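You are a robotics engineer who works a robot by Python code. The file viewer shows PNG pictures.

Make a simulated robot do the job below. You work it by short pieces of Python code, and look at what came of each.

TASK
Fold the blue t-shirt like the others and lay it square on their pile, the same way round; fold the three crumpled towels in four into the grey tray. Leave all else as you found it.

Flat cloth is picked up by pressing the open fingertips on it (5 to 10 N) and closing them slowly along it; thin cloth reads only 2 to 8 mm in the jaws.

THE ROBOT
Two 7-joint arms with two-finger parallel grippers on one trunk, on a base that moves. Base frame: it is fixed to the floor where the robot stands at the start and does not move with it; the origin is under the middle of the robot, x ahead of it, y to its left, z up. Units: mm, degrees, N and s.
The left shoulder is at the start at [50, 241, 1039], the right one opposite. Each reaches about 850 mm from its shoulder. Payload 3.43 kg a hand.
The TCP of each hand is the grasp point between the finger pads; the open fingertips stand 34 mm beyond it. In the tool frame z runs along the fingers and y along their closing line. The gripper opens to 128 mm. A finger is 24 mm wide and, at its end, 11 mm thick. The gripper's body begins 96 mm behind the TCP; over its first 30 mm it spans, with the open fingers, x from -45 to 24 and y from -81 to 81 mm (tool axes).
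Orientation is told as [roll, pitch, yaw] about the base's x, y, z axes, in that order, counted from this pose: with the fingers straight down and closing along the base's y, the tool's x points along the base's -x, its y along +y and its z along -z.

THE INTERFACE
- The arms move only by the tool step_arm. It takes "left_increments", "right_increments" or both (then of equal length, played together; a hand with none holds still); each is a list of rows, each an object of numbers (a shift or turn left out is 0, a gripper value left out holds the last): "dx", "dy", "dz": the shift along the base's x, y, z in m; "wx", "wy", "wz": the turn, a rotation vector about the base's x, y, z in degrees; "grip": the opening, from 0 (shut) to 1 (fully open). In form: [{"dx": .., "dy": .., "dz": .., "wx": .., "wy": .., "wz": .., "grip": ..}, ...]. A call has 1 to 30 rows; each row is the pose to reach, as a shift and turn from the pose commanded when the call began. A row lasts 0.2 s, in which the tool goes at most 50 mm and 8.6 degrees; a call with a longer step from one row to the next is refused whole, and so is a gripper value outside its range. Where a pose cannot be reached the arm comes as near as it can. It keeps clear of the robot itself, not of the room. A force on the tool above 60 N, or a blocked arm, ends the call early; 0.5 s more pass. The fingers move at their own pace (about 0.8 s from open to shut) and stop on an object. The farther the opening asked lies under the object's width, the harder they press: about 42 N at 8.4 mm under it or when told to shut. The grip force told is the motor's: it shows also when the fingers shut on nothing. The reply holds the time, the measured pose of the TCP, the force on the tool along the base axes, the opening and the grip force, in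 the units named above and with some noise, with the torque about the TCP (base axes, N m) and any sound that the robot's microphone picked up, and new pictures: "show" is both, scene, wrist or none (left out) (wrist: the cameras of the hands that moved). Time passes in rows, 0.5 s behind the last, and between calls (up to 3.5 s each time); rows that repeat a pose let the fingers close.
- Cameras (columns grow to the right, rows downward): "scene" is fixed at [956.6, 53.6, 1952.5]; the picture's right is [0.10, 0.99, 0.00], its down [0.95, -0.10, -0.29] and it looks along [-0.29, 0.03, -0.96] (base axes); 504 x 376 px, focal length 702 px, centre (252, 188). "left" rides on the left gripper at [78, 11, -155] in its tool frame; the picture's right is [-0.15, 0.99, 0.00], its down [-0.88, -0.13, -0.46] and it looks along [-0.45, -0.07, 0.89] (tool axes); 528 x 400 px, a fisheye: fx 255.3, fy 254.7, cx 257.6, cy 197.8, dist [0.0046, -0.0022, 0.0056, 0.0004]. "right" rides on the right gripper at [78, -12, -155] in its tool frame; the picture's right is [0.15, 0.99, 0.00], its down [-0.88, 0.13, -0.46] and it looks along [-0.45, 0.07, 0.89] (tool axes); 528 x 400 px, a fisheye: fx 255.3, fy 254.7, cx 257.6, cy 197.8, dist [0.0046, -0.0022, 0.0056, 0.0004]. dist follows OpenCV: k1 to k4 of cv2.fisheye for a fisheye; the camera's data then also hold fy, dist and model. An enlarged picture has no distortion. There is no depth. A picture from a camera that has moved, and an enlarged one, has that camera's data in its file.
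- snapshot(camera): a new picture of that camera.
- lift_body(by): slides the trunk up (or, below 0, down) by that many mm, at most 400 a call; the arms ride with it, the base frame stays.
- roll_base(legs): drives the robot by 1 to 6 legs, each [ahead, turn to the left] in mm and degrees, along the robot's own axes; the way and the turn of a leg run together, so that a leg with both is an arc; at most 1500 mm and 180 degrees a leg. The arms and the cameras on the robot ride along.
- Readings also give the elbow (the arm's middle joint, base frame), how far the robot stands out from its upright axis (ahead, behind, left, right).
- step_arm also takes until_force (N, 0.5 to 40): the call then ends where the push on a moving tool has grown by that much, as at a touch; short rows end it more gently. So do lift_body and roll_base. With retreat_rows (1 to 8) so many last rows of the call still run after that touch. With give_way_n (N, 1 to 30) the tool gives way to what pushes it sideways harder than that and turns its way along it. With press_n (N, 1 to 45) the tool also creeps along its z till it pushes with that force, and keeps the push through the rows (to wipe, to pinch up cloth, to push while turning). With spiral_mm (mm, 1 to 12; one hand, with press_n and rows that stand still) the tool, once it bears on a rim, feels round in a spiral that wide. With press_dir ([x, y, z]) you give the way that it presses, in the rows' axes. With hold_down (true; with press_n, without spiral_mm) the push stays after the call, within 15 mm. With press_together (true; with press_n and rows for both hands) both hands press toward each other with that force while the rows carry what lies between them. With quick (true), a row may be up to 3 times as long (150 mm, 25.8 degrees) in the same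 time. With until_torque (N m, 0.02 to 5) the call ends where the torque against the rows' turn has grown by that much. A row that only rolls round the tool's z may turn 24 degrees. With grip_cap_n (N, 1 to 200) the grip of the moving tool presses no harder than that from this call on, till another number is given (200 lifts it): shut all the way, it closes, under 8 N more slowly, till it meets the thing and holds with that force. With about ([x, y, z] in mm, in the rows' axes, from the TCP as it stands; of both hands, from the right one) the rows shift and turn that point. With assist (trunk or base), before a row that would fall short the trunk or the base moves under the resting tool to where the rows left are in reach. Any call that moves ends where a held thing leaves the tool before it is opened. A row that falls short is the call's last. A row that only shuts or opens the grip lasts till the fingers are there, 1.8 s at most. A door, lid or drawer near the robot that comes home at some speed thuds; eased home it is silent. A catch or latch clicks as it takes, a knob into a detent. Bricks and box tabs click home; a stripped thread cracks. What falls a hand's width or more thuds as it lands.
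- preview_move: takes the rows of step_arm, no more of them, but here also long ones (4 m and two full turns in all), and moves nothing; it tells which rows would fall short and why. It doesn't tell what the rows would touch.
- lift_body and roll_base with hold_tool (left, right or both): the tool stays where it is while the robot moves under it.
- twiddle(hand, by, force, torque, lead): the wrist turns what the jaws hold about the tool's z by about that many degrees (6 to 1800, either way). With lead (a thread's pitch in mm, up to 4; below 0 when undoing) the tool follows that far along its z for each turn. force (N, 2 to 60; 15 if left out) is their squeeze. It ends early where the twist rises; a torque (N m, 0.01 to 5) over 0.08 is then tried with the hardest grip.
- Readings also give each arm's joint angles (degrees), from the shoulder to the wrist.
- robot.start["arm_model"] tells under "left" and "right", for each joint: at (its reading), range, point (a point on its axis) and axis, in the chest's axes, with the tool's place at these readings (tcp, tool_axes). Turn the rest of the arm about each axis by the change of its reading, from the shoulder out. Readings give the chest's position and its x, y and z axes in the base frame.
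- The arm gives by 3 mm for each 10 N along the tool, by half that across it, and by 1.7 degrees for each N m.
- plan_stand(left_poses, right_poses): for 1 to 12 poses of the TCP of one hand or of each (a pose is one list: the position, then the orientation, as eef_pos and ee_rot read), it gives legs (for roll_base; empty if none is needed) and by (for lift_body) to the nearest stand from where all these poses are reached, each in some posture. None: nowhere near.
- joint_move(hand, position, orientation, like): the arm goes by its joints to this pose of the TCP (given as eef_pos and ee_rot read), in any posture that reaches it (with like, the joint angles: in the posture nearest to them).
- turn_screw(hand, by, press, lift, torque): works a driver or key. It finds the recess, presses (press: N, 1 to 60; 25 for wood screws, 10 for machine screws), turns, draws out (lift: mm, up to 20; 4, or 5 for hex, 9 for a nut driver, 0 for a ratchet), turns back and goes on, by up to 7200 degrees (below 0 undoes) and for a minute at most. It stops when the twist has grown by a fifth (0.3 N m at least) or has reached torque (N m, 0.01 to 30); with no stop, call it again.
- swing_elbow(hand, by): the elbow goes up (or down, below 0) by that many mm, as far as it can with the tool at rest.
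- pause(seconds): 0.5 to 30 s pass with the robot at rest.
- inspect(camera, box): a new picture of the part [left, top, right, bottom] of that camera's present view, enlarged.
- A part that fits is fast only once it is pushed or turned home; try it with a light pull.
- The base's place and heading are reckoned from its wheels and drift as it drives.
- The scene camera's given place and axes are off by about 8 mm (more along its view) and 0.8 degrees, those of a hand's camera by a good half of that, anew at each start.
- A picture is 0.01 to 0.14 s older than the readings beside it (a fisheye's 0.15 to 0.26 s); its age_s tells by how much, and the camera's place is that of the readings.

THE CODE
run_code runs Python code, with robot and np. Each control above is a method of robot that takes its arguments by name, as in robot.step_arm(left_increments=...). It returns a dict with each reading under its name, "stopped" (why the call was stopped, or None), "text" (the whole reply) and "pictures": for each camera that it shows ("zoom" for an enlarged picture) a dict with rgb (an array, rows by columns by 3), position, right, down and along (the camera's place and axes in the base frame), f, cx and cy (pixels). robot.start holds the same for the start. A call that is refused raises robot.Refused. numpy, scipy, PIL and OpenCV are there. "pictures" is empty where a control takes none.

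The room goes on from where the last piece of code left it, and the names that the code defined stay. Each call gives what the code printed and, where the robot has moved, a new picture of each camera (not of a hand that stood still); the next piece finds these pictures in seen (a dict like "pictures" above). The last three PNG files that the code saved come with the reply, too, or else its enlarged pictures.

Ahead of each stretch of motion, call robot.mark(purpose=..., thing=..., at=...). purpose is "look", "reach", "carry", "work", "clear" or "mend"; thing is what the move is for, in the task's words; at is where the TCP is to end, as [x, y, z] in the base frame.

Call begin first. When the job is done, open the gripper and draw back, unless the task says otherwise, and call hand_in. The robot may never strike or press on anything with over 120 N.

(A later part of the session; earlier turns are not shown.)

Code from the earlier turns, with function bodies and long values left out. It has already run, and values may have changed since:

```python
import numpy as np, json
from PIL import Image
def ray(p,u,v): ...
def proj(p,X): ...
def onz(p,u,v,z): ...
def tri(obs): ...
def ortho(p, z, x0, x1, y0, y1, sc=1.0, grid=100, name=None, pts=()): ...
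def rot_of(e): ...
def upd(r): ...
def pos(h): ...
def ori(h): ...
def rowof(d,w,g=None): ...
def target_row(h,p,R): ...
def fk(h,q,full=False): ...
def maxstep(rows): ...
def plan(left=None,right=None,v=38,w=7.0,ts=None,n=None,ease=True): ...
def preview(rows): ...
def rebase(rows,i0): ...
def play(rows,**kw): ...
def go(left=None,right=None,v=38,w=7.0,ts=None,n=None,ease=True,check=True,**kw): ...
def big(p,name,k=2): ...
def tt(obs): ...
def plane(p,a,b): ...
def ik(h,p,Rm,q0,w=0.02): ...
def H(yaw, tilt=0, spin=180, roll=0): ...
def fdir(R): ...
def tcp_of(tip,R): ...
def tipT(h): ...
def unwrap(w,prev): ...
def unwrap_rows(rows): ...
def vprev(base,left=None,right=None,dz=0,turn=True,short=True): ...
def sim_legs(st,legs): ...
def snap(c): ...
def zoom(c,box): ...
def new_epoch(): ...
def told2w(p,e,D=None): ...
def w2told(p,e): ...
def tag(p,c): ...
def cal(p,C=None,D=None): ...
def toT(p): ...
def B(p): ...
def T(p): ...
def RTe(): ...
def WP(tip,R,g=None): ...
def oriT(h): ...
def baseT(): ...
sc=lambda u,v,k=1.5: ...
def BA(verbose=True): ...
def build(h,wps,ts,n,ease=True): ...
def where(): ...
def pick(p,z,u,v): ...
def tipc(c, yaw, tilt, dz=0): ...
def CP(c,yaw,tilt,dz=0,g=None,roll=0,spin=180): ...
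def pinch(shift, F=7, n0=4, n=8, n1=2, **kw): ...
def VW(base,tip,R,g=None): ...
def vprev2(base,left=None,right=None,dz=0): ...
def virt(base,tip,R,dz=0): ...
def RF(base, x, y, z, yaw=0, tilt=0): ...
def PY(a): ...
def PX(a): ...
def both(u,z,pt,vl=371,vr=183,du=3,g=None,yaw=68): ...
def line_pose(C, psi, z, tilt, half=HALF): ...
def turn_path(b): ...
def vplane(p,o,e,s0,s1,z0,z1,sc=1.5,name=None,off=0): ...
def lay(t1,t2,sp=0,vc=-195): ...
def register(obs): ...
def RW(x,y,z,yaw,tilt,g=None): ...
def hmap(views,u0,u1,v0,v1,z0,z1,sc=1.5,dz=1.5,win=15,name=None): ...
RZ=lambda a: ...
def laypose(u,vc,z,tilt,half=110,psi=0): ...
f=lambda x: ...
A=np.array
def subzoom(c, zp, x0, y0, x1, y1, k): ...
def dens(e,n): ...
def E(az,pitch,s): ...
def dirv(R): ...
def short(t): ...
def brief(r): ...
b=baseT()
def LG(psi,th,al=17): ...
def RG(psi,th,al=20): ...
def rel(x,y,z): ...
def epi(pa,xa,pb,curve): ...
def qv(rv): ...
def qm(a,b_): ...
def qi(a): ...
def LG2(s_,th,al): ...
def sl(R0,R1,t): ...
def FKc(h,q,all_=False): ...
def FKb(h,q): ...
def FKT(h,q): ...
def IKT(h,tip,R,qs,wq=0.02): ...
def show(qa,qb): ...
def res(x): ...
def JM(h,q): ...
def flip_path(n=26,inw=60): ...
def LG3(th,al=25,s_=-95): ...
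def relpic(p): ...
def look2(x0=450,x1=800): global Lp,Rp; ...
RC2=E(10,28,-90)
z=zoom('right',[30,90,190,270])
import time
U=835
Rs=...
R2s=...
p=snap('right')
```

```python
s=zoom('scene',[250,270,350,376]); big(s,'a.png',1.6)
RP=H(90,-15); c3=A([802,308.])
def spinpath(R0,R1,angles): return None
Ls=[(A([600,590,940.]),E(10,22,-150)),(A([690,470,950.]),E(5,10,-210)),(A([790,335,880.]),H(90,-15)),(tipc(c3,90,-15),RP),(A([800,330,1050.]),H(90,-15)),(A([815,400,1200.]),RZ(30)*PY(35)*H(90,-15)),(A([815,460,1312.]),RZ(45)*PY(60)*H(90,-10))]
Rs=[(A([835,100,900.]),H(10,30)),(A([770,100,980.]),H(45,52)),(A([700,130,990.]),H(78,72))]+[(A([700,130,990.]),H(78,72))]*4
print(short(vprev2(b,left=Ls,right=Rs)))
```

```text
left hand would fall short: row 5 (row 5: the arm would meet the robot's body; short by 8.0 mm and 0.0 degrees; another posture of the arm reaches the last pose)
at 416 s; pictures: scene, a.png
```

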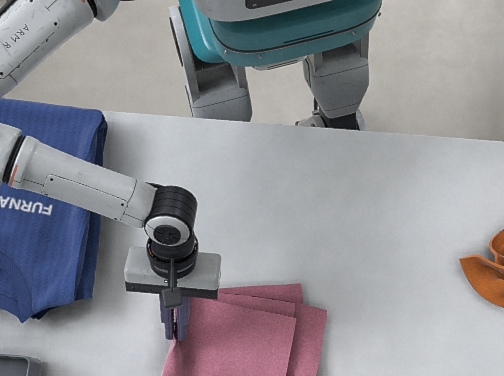

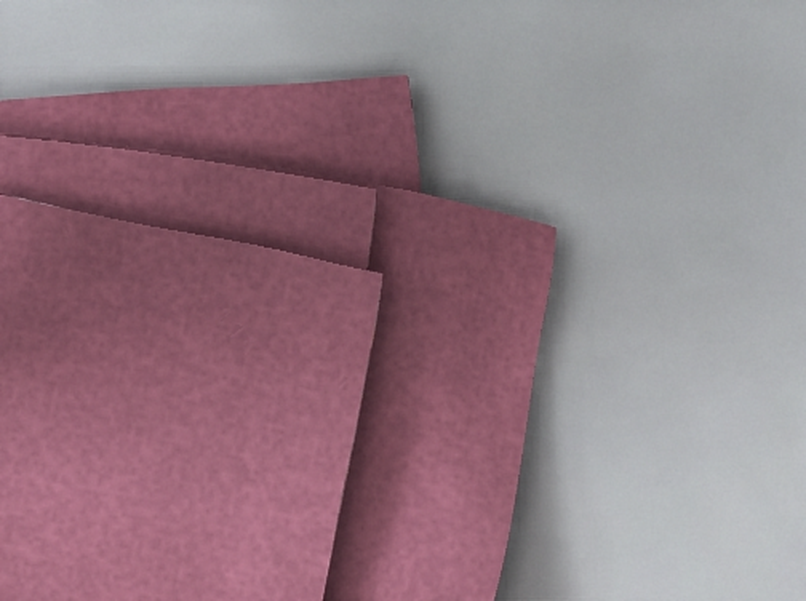

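```python
RP=H(6,18,0); c4=A([741,253.])
Ls=[(A([620,560,940.]),sl(RC2,RP,0.35)),(A([700,400,930.]),sl(RC2,RP,0.75)),(tipc(c4,6,18,50),RP),(tipc(c4,6,18),RP),(A([770,280,1050.]),H(6,22,0))]
for hp,yy,pp in [((730,450,1312),90,30),((760,450,1312),90,40),((730,450,1312),125,30)]:
    L2_=Ls+[(A([760,380,1230.]),RZ(21)*PY(pp)*H(30,0,0)),(A(hp,float),RZ(21)*PY(pp)*H(yy-21,0,0))]
    Rs=[(A([835,100,900.]),H(10,30)),(A([790,70,980.]),H(45,52)),(A([720,90,990.]),H(78,72))]+[(A([720,90,990.]),H(78,72))]*4
    print(hp,yy,pp,short(vprev2(b,left=L2_,right=Rs)))
pl=[(560,1170,45),(520,1070,40),(700,945,32),(660,905,36),(575,823,40)]
L3_=Ls+[(rel(x,70,z),H(21-10,th,0)) for x,z,th in pl]
print(short(vprev2(b,left=L3_,right=Rs+[Rs[-1]]*3)))
```

```text
(730, 450, 1312) 90 30 OK
(760, 450, 1312) 90 40 OK
(730, 450, 1312) 125 30 OK
OK
at 416 s; pictures: scene
```

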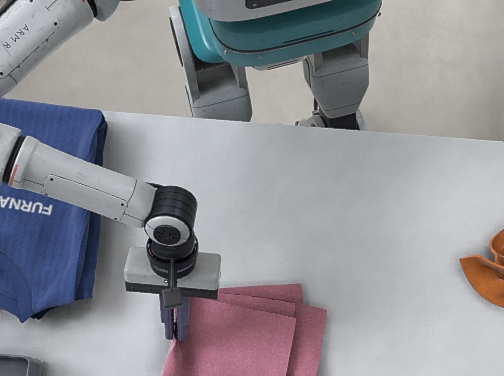

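```python
where()
S=snap('scene'); big(S,'a.png',2)
Lp=snap('left'); Rp=snap('right')
Image.fromarray(np.hstack([Lp['rgb'],Rp['rgb']])).resize((1584,600),Image.LANCZOS).save('b.png')
ortho(toT(S),805,430,1200,-460,900,1.0,100,'c.png');
```

```text
left tip [548.6 646.4 907.1] dir [ 0.47  0.07 -0.88] w 30.4 F [1.7, 0.6, 0.4] q [92.3, 83.1, -94.8, 134.6, 69.3, -66.9, 135.0]
right tip [834.8  99.9 837.8] dir [ 0.47 -0.   -0.88] w 7.2 F [1.8, -2.2, -3.3] q [99.8, 59.4, -117.6, 118.3, -124.8, 68.3, 89.7]
base [247.2 214.2  21. ] chest z 1155.7
at 416 s; pictures: a.png, b.png, c.png
```

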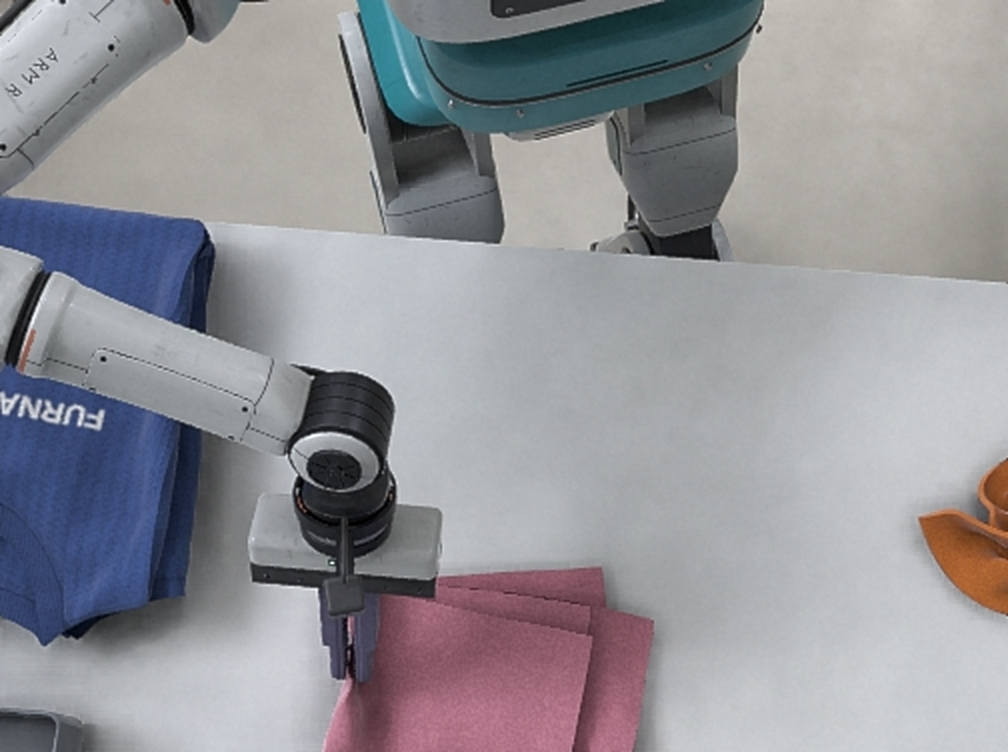

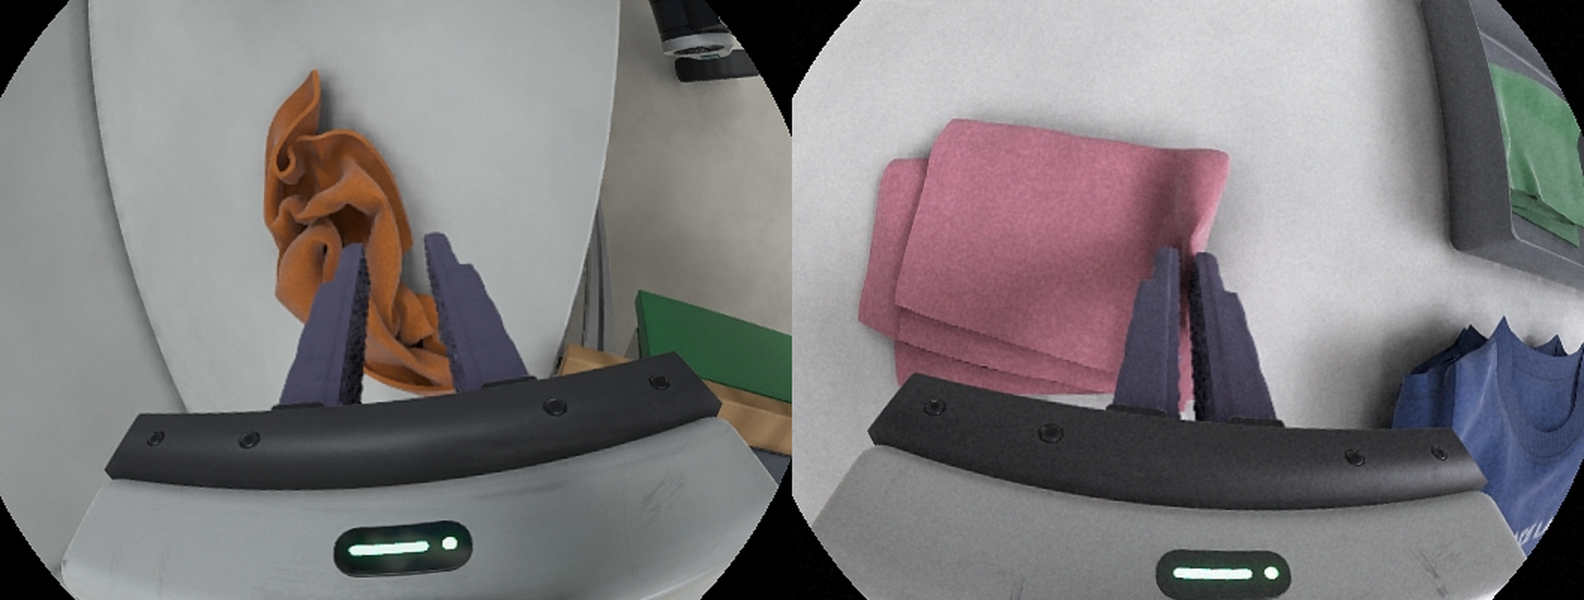

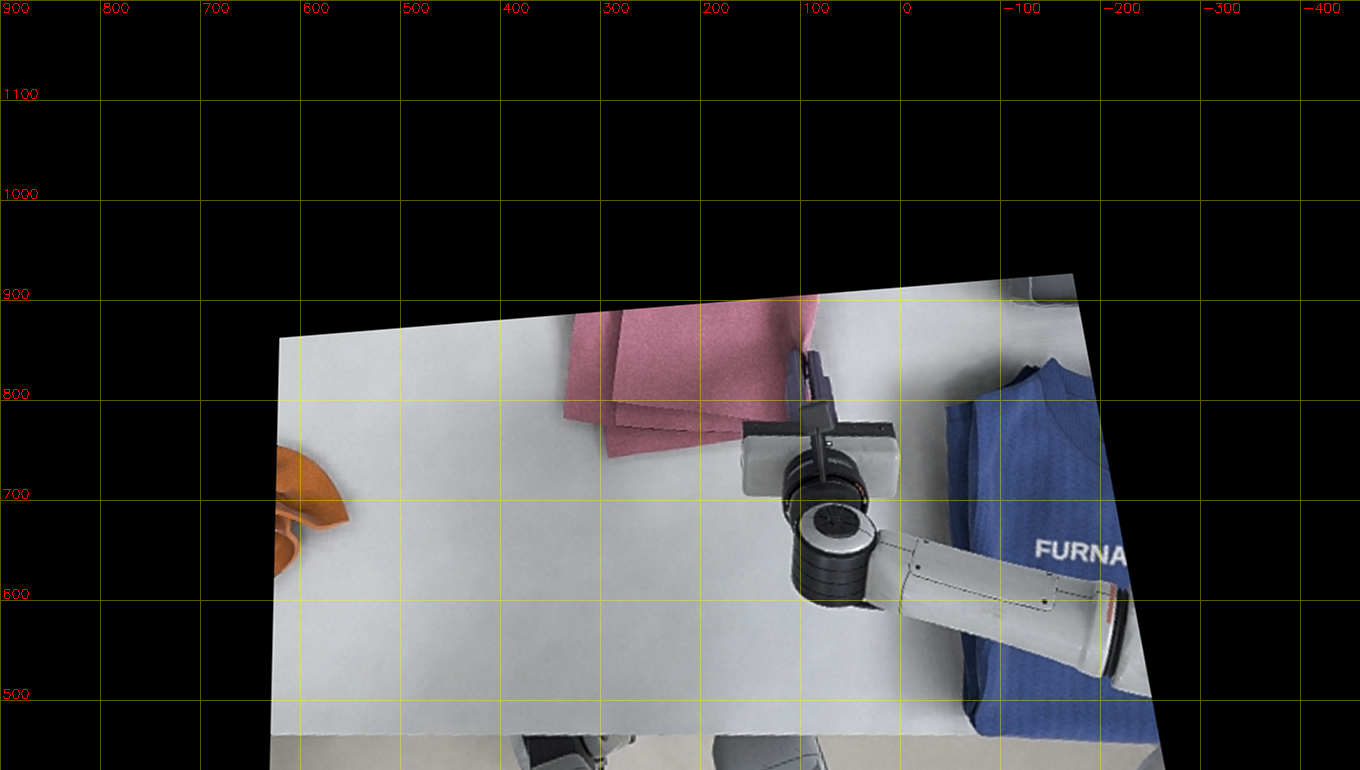

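```python
Z1=zoom('scene',[200,260,360,376]); 
Z2=zoom('right',[20,120,260,300])
a=ortho(toT(Z1),804,700,860,130,350,4,20)
c=ortho(toT(Z2),804,700,860,130,350,4,20)
Image.fromarray(np.vstack([a,c])).save('a.png')
print(RP if 'RP' in globals() else None, globals().get('c4'))
```

```text
Rotation.from_matrix(array([[ 9.45846529e-01, -1.04528463e-01, -3.07324167e-01],
                            [ 9.94124761e-02,  9.94521895e-01, -3.23010715e-02],
                            [ 3.09016994e-01,  3.46944695e-18,  9.51056516e-01]])) [741. 253.]
at 416 s; pictures: a.png
```

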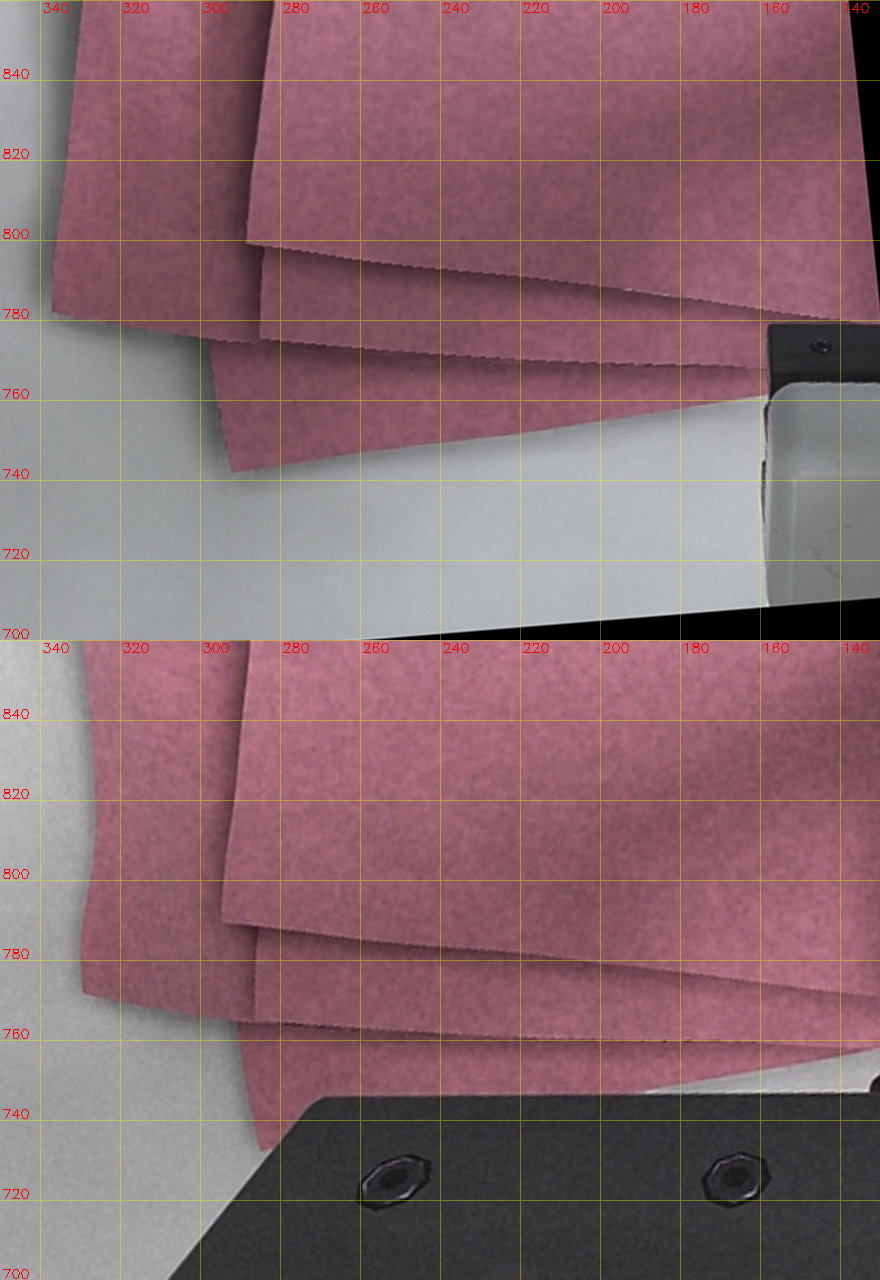

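```python
robot.mark(purpose='clear',thing='pink towel',at=[float(x) for x in B(tcp_of((835,100,822),H(0,28)))])
go(right=[WP((835,100,823),H(0,28)),WP((835,100,823),H(0,28),26)],ts=[0.45,1.0],n=5)
RP=H(6,18,0)
tp=tipc((742,255),6,18,dz=55)
robot.mark(purpose='reach',thing='corner of the pink towel',at=[float(x) for x in B(tcp_of(tp,RP))])
RL0=oriT('left')
go(right=[WP((825,100,880),H(5,29),30),WP((790,70,965),H(40,50),50),WP((720,60,990),H(78,72),70)],
   left=[WP((610,570,935),sl(RL0,RP,0.3),33),WP((695,410,925),sl(RL0,RP,0.7),36),WP(tp,RP,36)])
where()
Lp=snap('left'); Rp=snap('right')
Image.fromarray(np.hstack([Lp['rgb'],Rp['rgb']])).resize((1584,600),Image.LANCZOS).save('b.png')
ortho(toT(Lp),804,680,860,130,370,4,20,'c.png');
```

```text
t 417.0 stopped: None []
t 421.5 stopped: None []
left tip [752.3 256.2 859.9] dir [ 0.31  0.04 -0.95] w 36.4 F [-0.3, 1.0, -0.7] q [92.0, -8.8, -100.0, 75.9, 76.9, -74.8, 73.0]
right tip [719.9  60.2 990.3] dir [ 0.19  0.93 -0.32] w 69.6 F [3.0, -1.3, 0.0] q [127.3, 119.8, -128.2, 116.5, -41.9, 58.6, -73.4]
base [247.2 214.2  21. ] chest z 1157.1
at 421 s; pictures: scene, right, left, b.png, c.png
```

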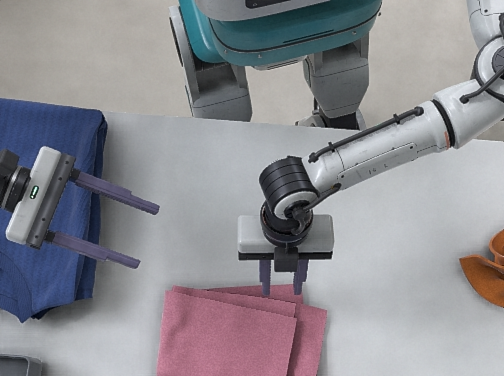

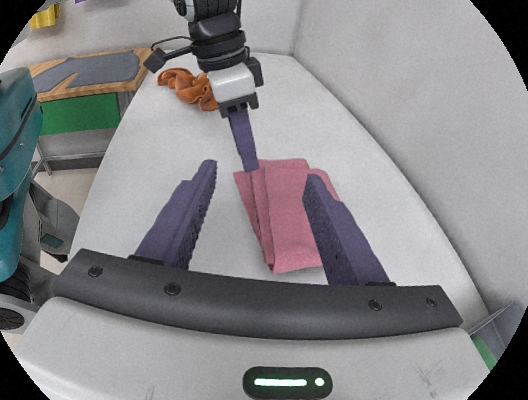

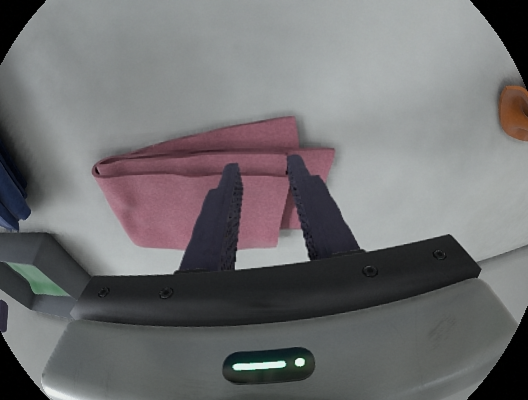

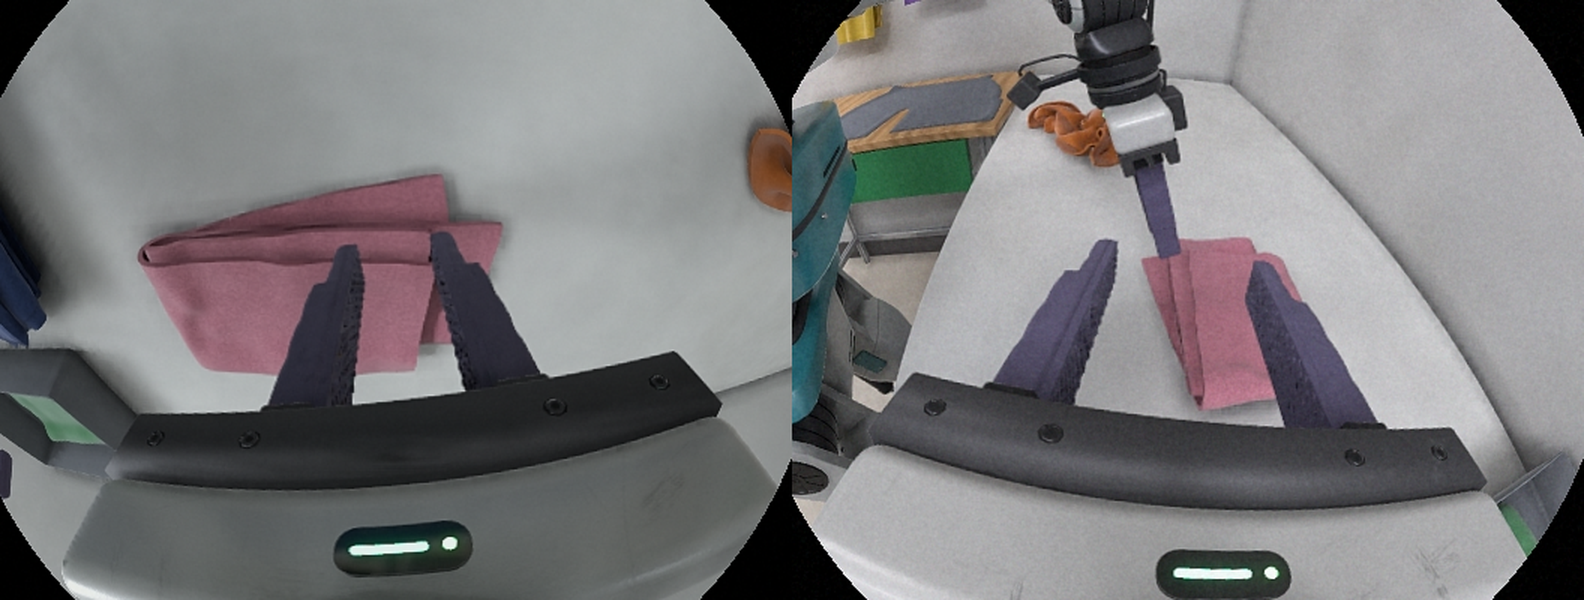

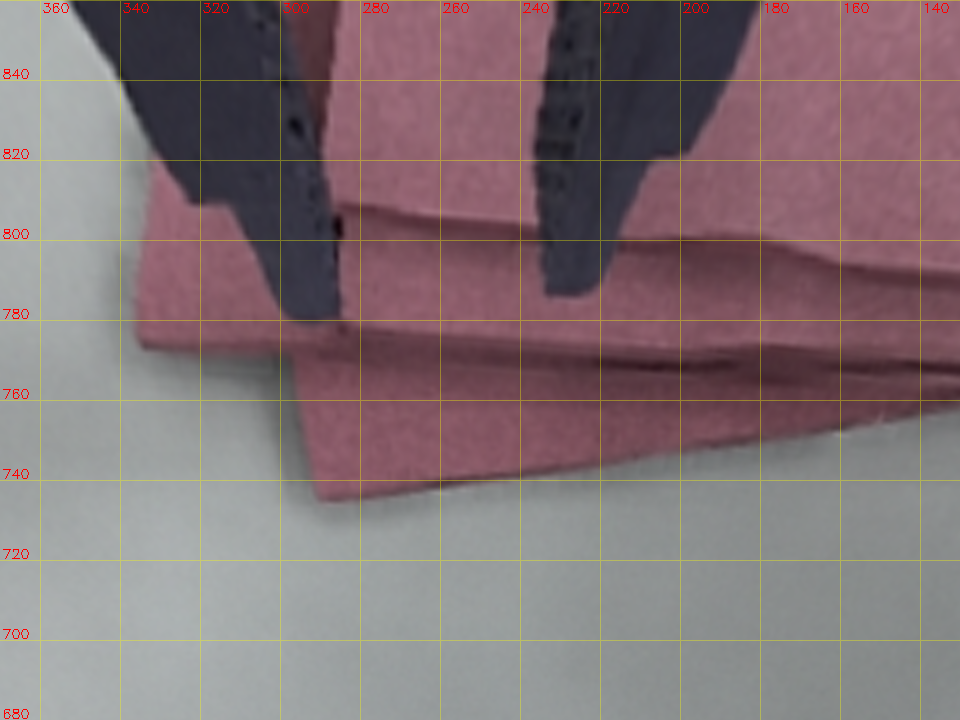

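```python
c4=np.array([742.5,256.])
tp=tipc(c4,6,18,dz=5)
robot.mark(purpose='reach',thing='corner of the pink towel',at=[float(x) for x in B(tcp_of(tipc(c4,6,18),RP))])
go(left=[WP(tp,RP,36)],v=22)
robot.mark(purpose='work',thing='corner of the pink towel',at=[float(x) for x in B(tcp_of(tipc(c4+[1.7,-16],6,18),RP))])
pinch({'left':(1.7,-16)},F=7)
where()
Lz=zoom('left',[170,90,370,240]); Rz=zoom('right',[190,120,330,230])
Image.fromarray(Lz['rgb']).save('a.png');Image.fromarray(Rz['rgb']).save('b.png')
```

```text
t 422.3 stopped: None []
t 425.2 stopped: None []
left tip [753.7 241.8 806.8] dir [ 0.31  0.03 -0.95] w 2.4 F [0.1, 2.6, 7.7] q [85.7, -11.9, -103.1, 71.5, 71.8, -71.1, 73.8]
right tip [719.8  60.2 990.3] dir [ 0.2   0.93 -0.32] w 69.6 F [3.8, -3.1, -0.2] q [127.3, 119.8, -128.2, 116.5, -42.0, 58.6, -73.3]
base [247.2 214.2  21. ] chest z 1157.1
at 425 s; pictures: scene, left, a.png, b.png
```

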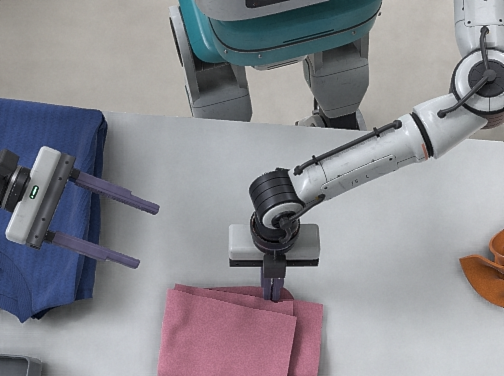

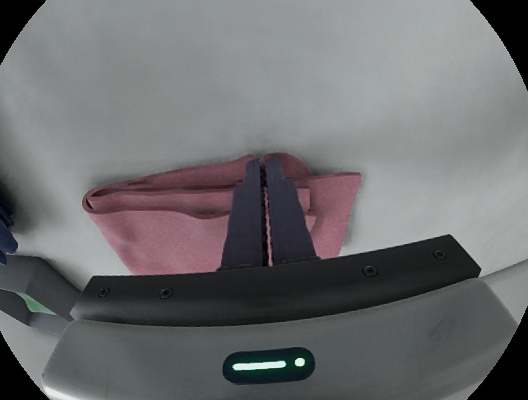

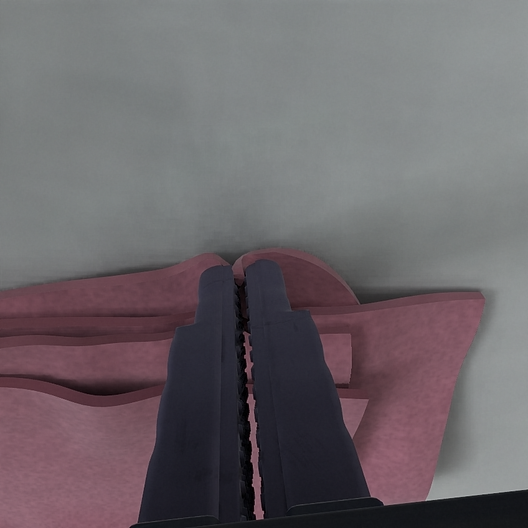

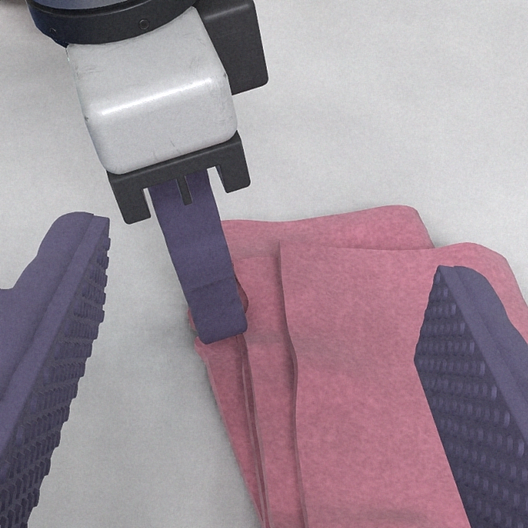

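```python
RTOP=RZ(21)*PY(30)*H(69,0,0)
robot.mark(purpose='work',thing='pink towel',at=[float(x) for x in B(tcp_of((730,450,1312),RTOP))])
go(left=[WP((750,245,880),RP),WP((770,280,1050),sl(RP,RTOP,0.25)),WP((760,380,1230),sl(RP,RTOP,0.7)),WP((730,450,1312),RTOP)],v=36)
where()
r=robot.pause(seconds=1.0); upd(r)
Rp=snap('right'); S=snap('scene')
big(Rp,'a.png',2); big(S,'b.png',2)
```

```text
t 429.1 stopped: None []
left tip [ 730.   448.7 1309.1] dir [ 0.47  0.17 -0.87] w 2.4 F [0.4, -0.4, -0.8] q [132.5, 7.8, -79.2, 58.0, 94.4, -106.9, 121.2]
right tip [720.1  60.1 990. ] dir [ 0.2   0.93 -0.32] w 69.6 F [1.8, -4.1, -1.1] q [127.3, 119.8, -128.3, 116.4, -42.0, 58.5, -73.5]
base [247.2 214.2  21. ] chest z 1157.9
at 430 s; pictures: scene, left, a.png, b.png
```

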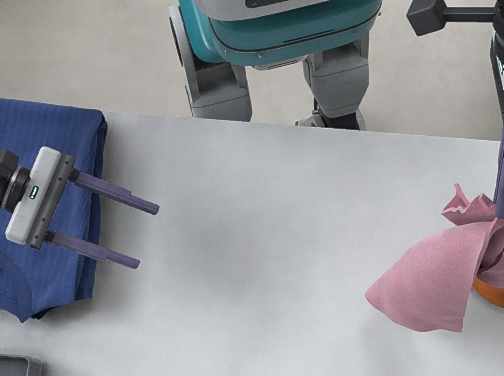

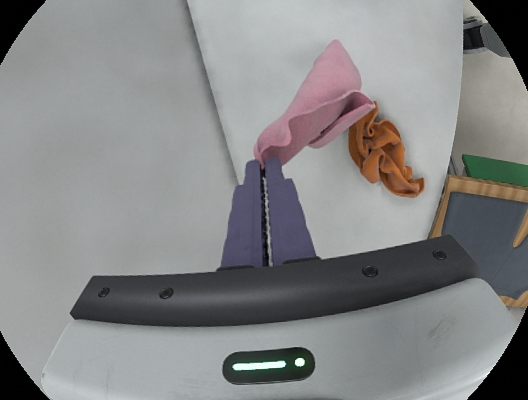

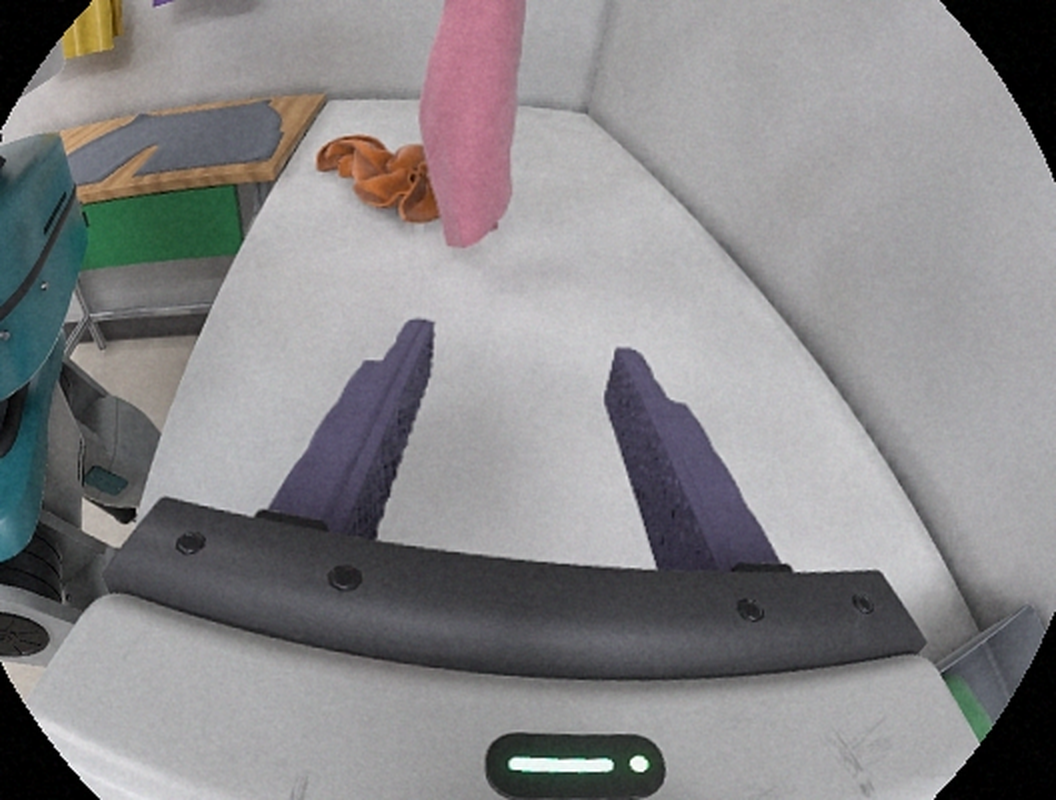

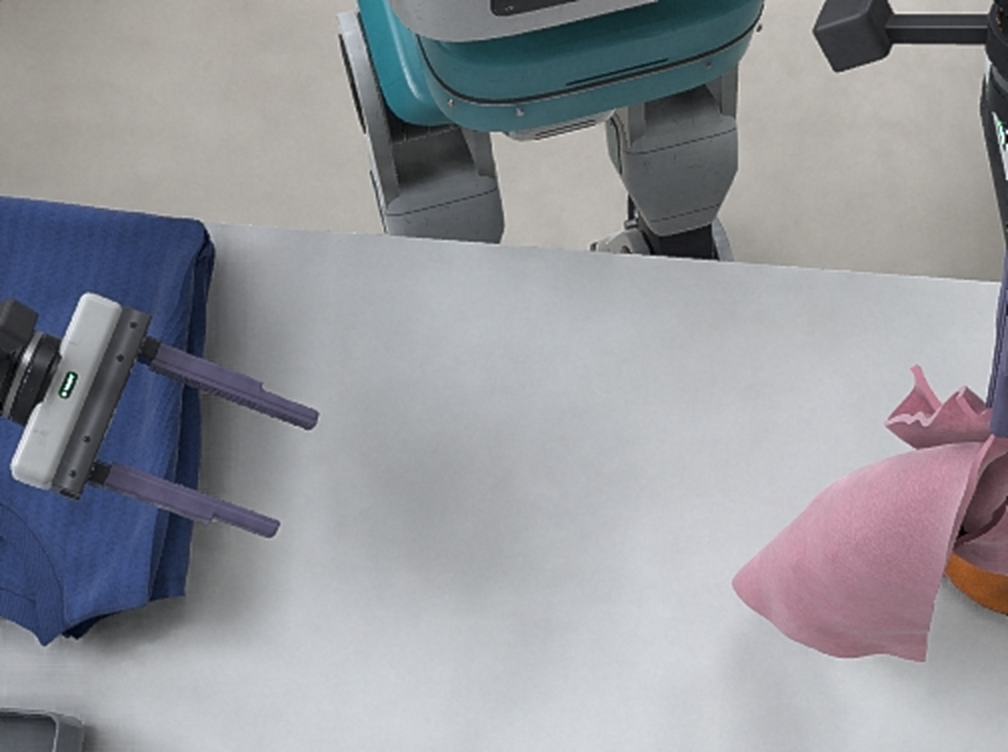

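```python
S=snap('scene'); Rp=snap('right'); Lp=snap('left')
Zs=zoom('scene',[340,160,504,345]); Zr=zoom('right',[160,0,320,160]); Zl=zoom('left',[230,20,410,200])
Image.fromarray(np.hstack([np.array(Image.fromarray(z['rgb']).resize((int(z['rgb'].shape[1]*700/z['rgb'].shape[0]),700),Image.LANCZOS)) for z in (Zs,Zr,Zl)])).save('a.png')
print([z['rgb'].shape for z in (Zs,Zr,Zl)])
big(Rp,'b.png',2)
```

```text
[(376, 504, 3), (528, 528, 3), (528, 528, 3)]
at 434 s; pictures: b.png
```

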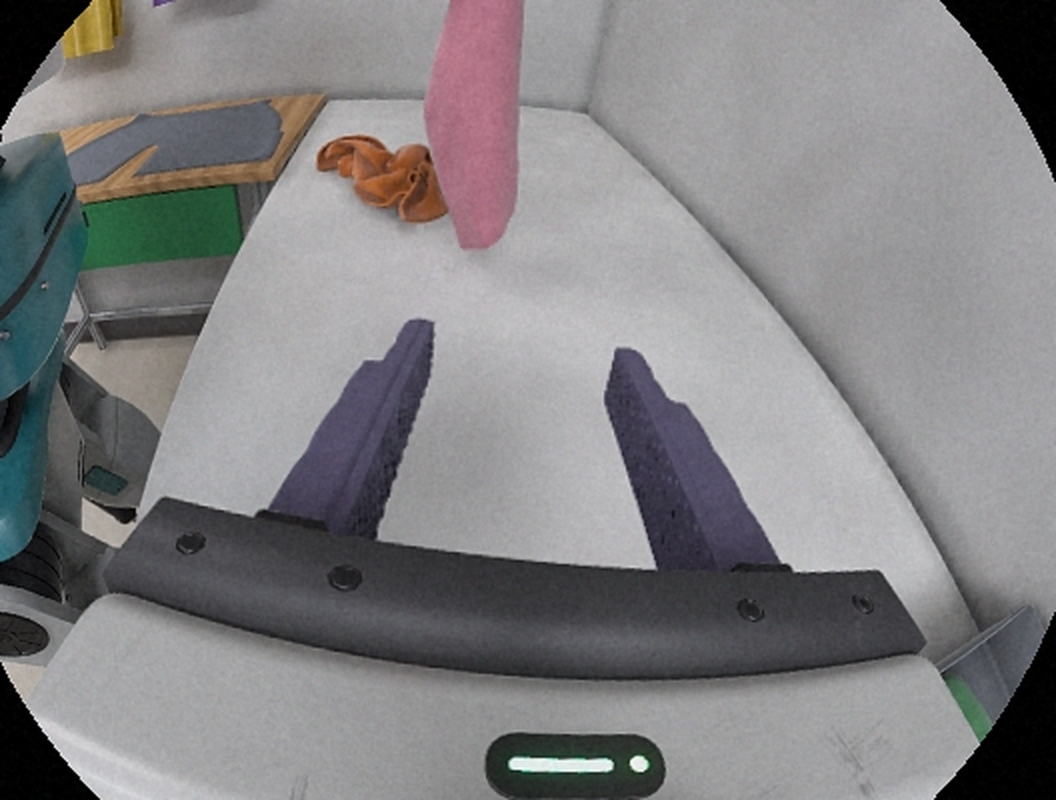

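```python
for z,n in ((Zs,'a.png'),(Zr,'b.png'),(Zl,'c.png')): big(z,n,1.6)
```

```text
at 434 s; pictures: a.png, b.png, c.png
```

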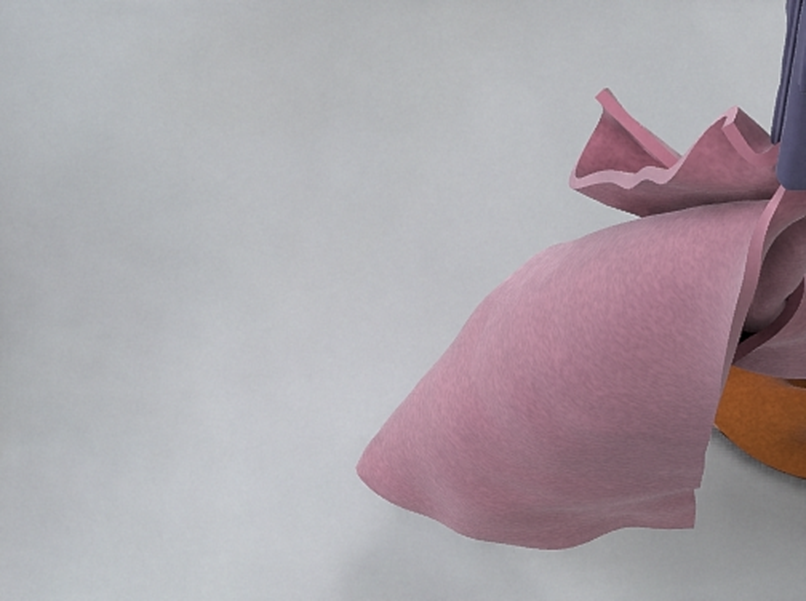

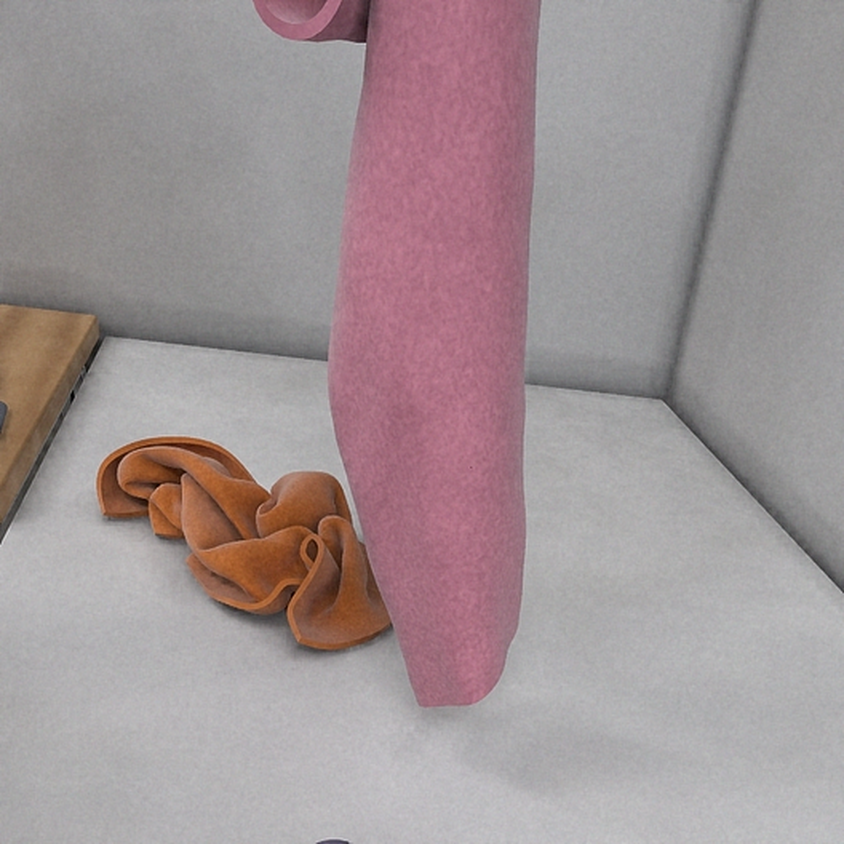

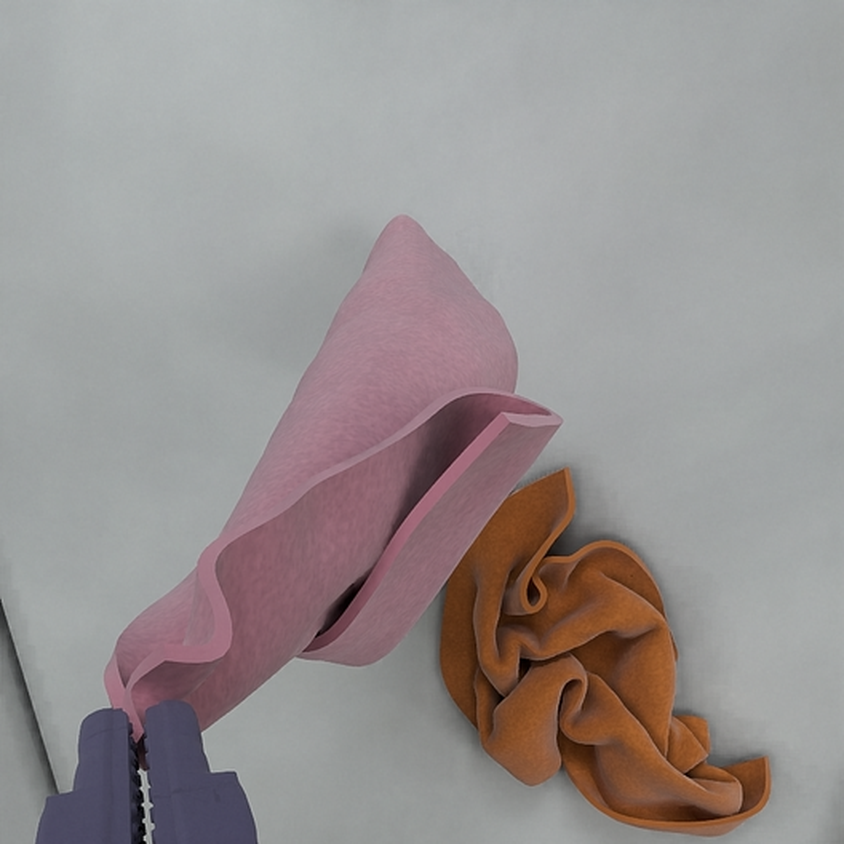

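```python
k=1.6
print('bottom',tt([(Zs,358/k,468/k),(Zr,420/k,706/k),(Zl,402/k,215/k)]))
print('bottom',tt([(Zs,358/k,468/k),(Zr,480/k,700/k),(Zl,402/k,215/k)]))
g=tipT('left')
for px in [(697,485),(695,527),(603,92),(572,183),(560,548),(780,190)]:
    print(px)
    for z in (1250,1150,1100,1050,1000,950,900,850):
        X=onz(toT(Zs),px[0]/k,px[1]/k,z); print('   ',X.round(0),round(np.linalg.norm(X-g)), (proj(toT(Zl),X)*k).round(0),(proj(toT(Zr),X)*k).round(0))
print(toT(S)['position'])
```

```text
bottom (array([759., 393., 853.]), [14.7, 22.2, 8.4])
bottom (array([770., 391., 860.]), [5.0, 1.9, 5.1])
(697, 485)
    [ 828.  435. 1250.] 115 [-61. 586.] [ 783. -489.]
    [ 813.  465. 1150.] 180 [130. 555.] [641. -34.]
    [ 805.  480. 1100.] 224 [196. 544.] [592. 124.]
    [ 798.  495. 1050.] 272 [251. 534.] [552. 253.]
    [ 791.  510. 1000.] 321 [297. 527.] [518. 360.]
    [783. 526. 950.] 371 [336. 520.] [490. 451.]
    [776. 541. 900.] 422 [370. 515.] [466. 528.]
    [768. 556. 850.] 473 [399. 510.] [445. 595.]
(695, 527)
    [ 840.  434. 1250.] 126 [-92. 584.] [ 820. -478.]
    [ 827.  464. 1150.] 187 [ 99. 553.] [675. -26.]
    [ 821.  479. 1100.] 230 [166. 542.] [625. 131.]
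    [ 814.  494. 1050.] 276 [221. 534.] [584. 258.]
    [ 808.  509. 1000.] 324 [267. 526.] [549. 365.]
    [801. 525. 950.] 374 [306. 520.] [520. 454.]
    [795. 540. 900.] 424 [340. 514.] [496. 531.]
    [789. 555. 850.] 475 [369. 510.] [474. 598.]
(603, 92)
    [ 704.  406. 1250.] 77 [308. 470.] [ 395. -675.]
    [ 672.  432. 1150.] 170 [506. 445.] [ 284. -122.]
    [ 656.  445. 1100.] 222 [572. 436.] [246.  64.]
    [ 639.  458. 1050.] 274 [625. 430.] [215. 214.]
    [ 623.  471. 1000.] 328 [668. 424.] [191. 337.]
    [607. 484. 950.] 381 [704. 420.] [170. 440.]
    [591. 497. 900.] 435 [735. 416.] [152. 528.]
    [575. 510. 850.] 488 [761. 413.] [137. 603.]
(572, 183)
    [ 735.  396. 1250.] 79 [182. 436.] [ 515. -651.]
    [ 707.  421. 1150.] 163 [390. 417.] [ 387. -102.]
    [ 693.  433. 1100.] 213 [460. 410.] [344.  83.]
    [ 679.  446. 1050.] 264 [517. 405.] [309. 233.]
    [ 665.  458. 1000.] 316 [563. 401.] [280. 355.]
    [651. 470. 950.] 368 [602. 397.] [257. 458.]
    [637. 483. 900.] 421 [635. 394.] [236. 545.]
    [623. 495. 850.] 473 [663. 391.] [219. 620.]
(560, 548)
    [ 850.  393. 1250.] 145 [-161.  456.] [ 904. -517.]
    [ 838.  418. 1150.] 195 [ 50. 438.] [736. -24.]
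    [ 833.  430. 1100.] 233 [124. 432.] [679. 146.]
    [ 827.  442. 1050.] 276 [184. 426.] [632. 282.]
    [ 821.  454. 1000.] 322 [234. 422.] [594. 396.]
    [815. 466. 950.] 369 [276. 418.] [561. 491.]
    [809. 478. 900.] 418 [313. 415.] [534. 572.]
    [804. 490. 850.] 467 [344. 412.] [510. 642.]
(780, 190)
    [ 732.  462. 1250.] 60 [225. 675.] [ 473. -553.]
    [ 704.  496. 1150.] 168 [400. 630.] [367. -89.]
    [ 690.  513. 1100.] 222 [461. 615.] [330.  73.]
    [ 675.  530. 1050.] 277 [510. 602.] [300. 204.]
    [ 661.  547. 1000.] 331 [551. 591.] [275. 313.]
    [647. 564. 950.] 386 [586. 582.] [254. 405.]
    [633. 581. 900.] 441 [615. 575.] [236. 484.]
    [619. 598. 850.] 495 [641. 568.] [221. 552.]
[ 931.11727561  223.16870253 1951.51113151]
at 434 s; pictures: none, as the robot has not moved
```

```python
Zs2=zoom('scene',[420,270,504,335]); big(Zs2,'a.png',2)
Zs3=zoom('scene',[430,175,504,290]); big(Zs3,'b.png',2)
Zr2=zoom('right',[200,50,280,130]); big(Zr2,'c.png',1.5)
```

```text
at 435 s; pictures: a.png, b.png, c.png
```

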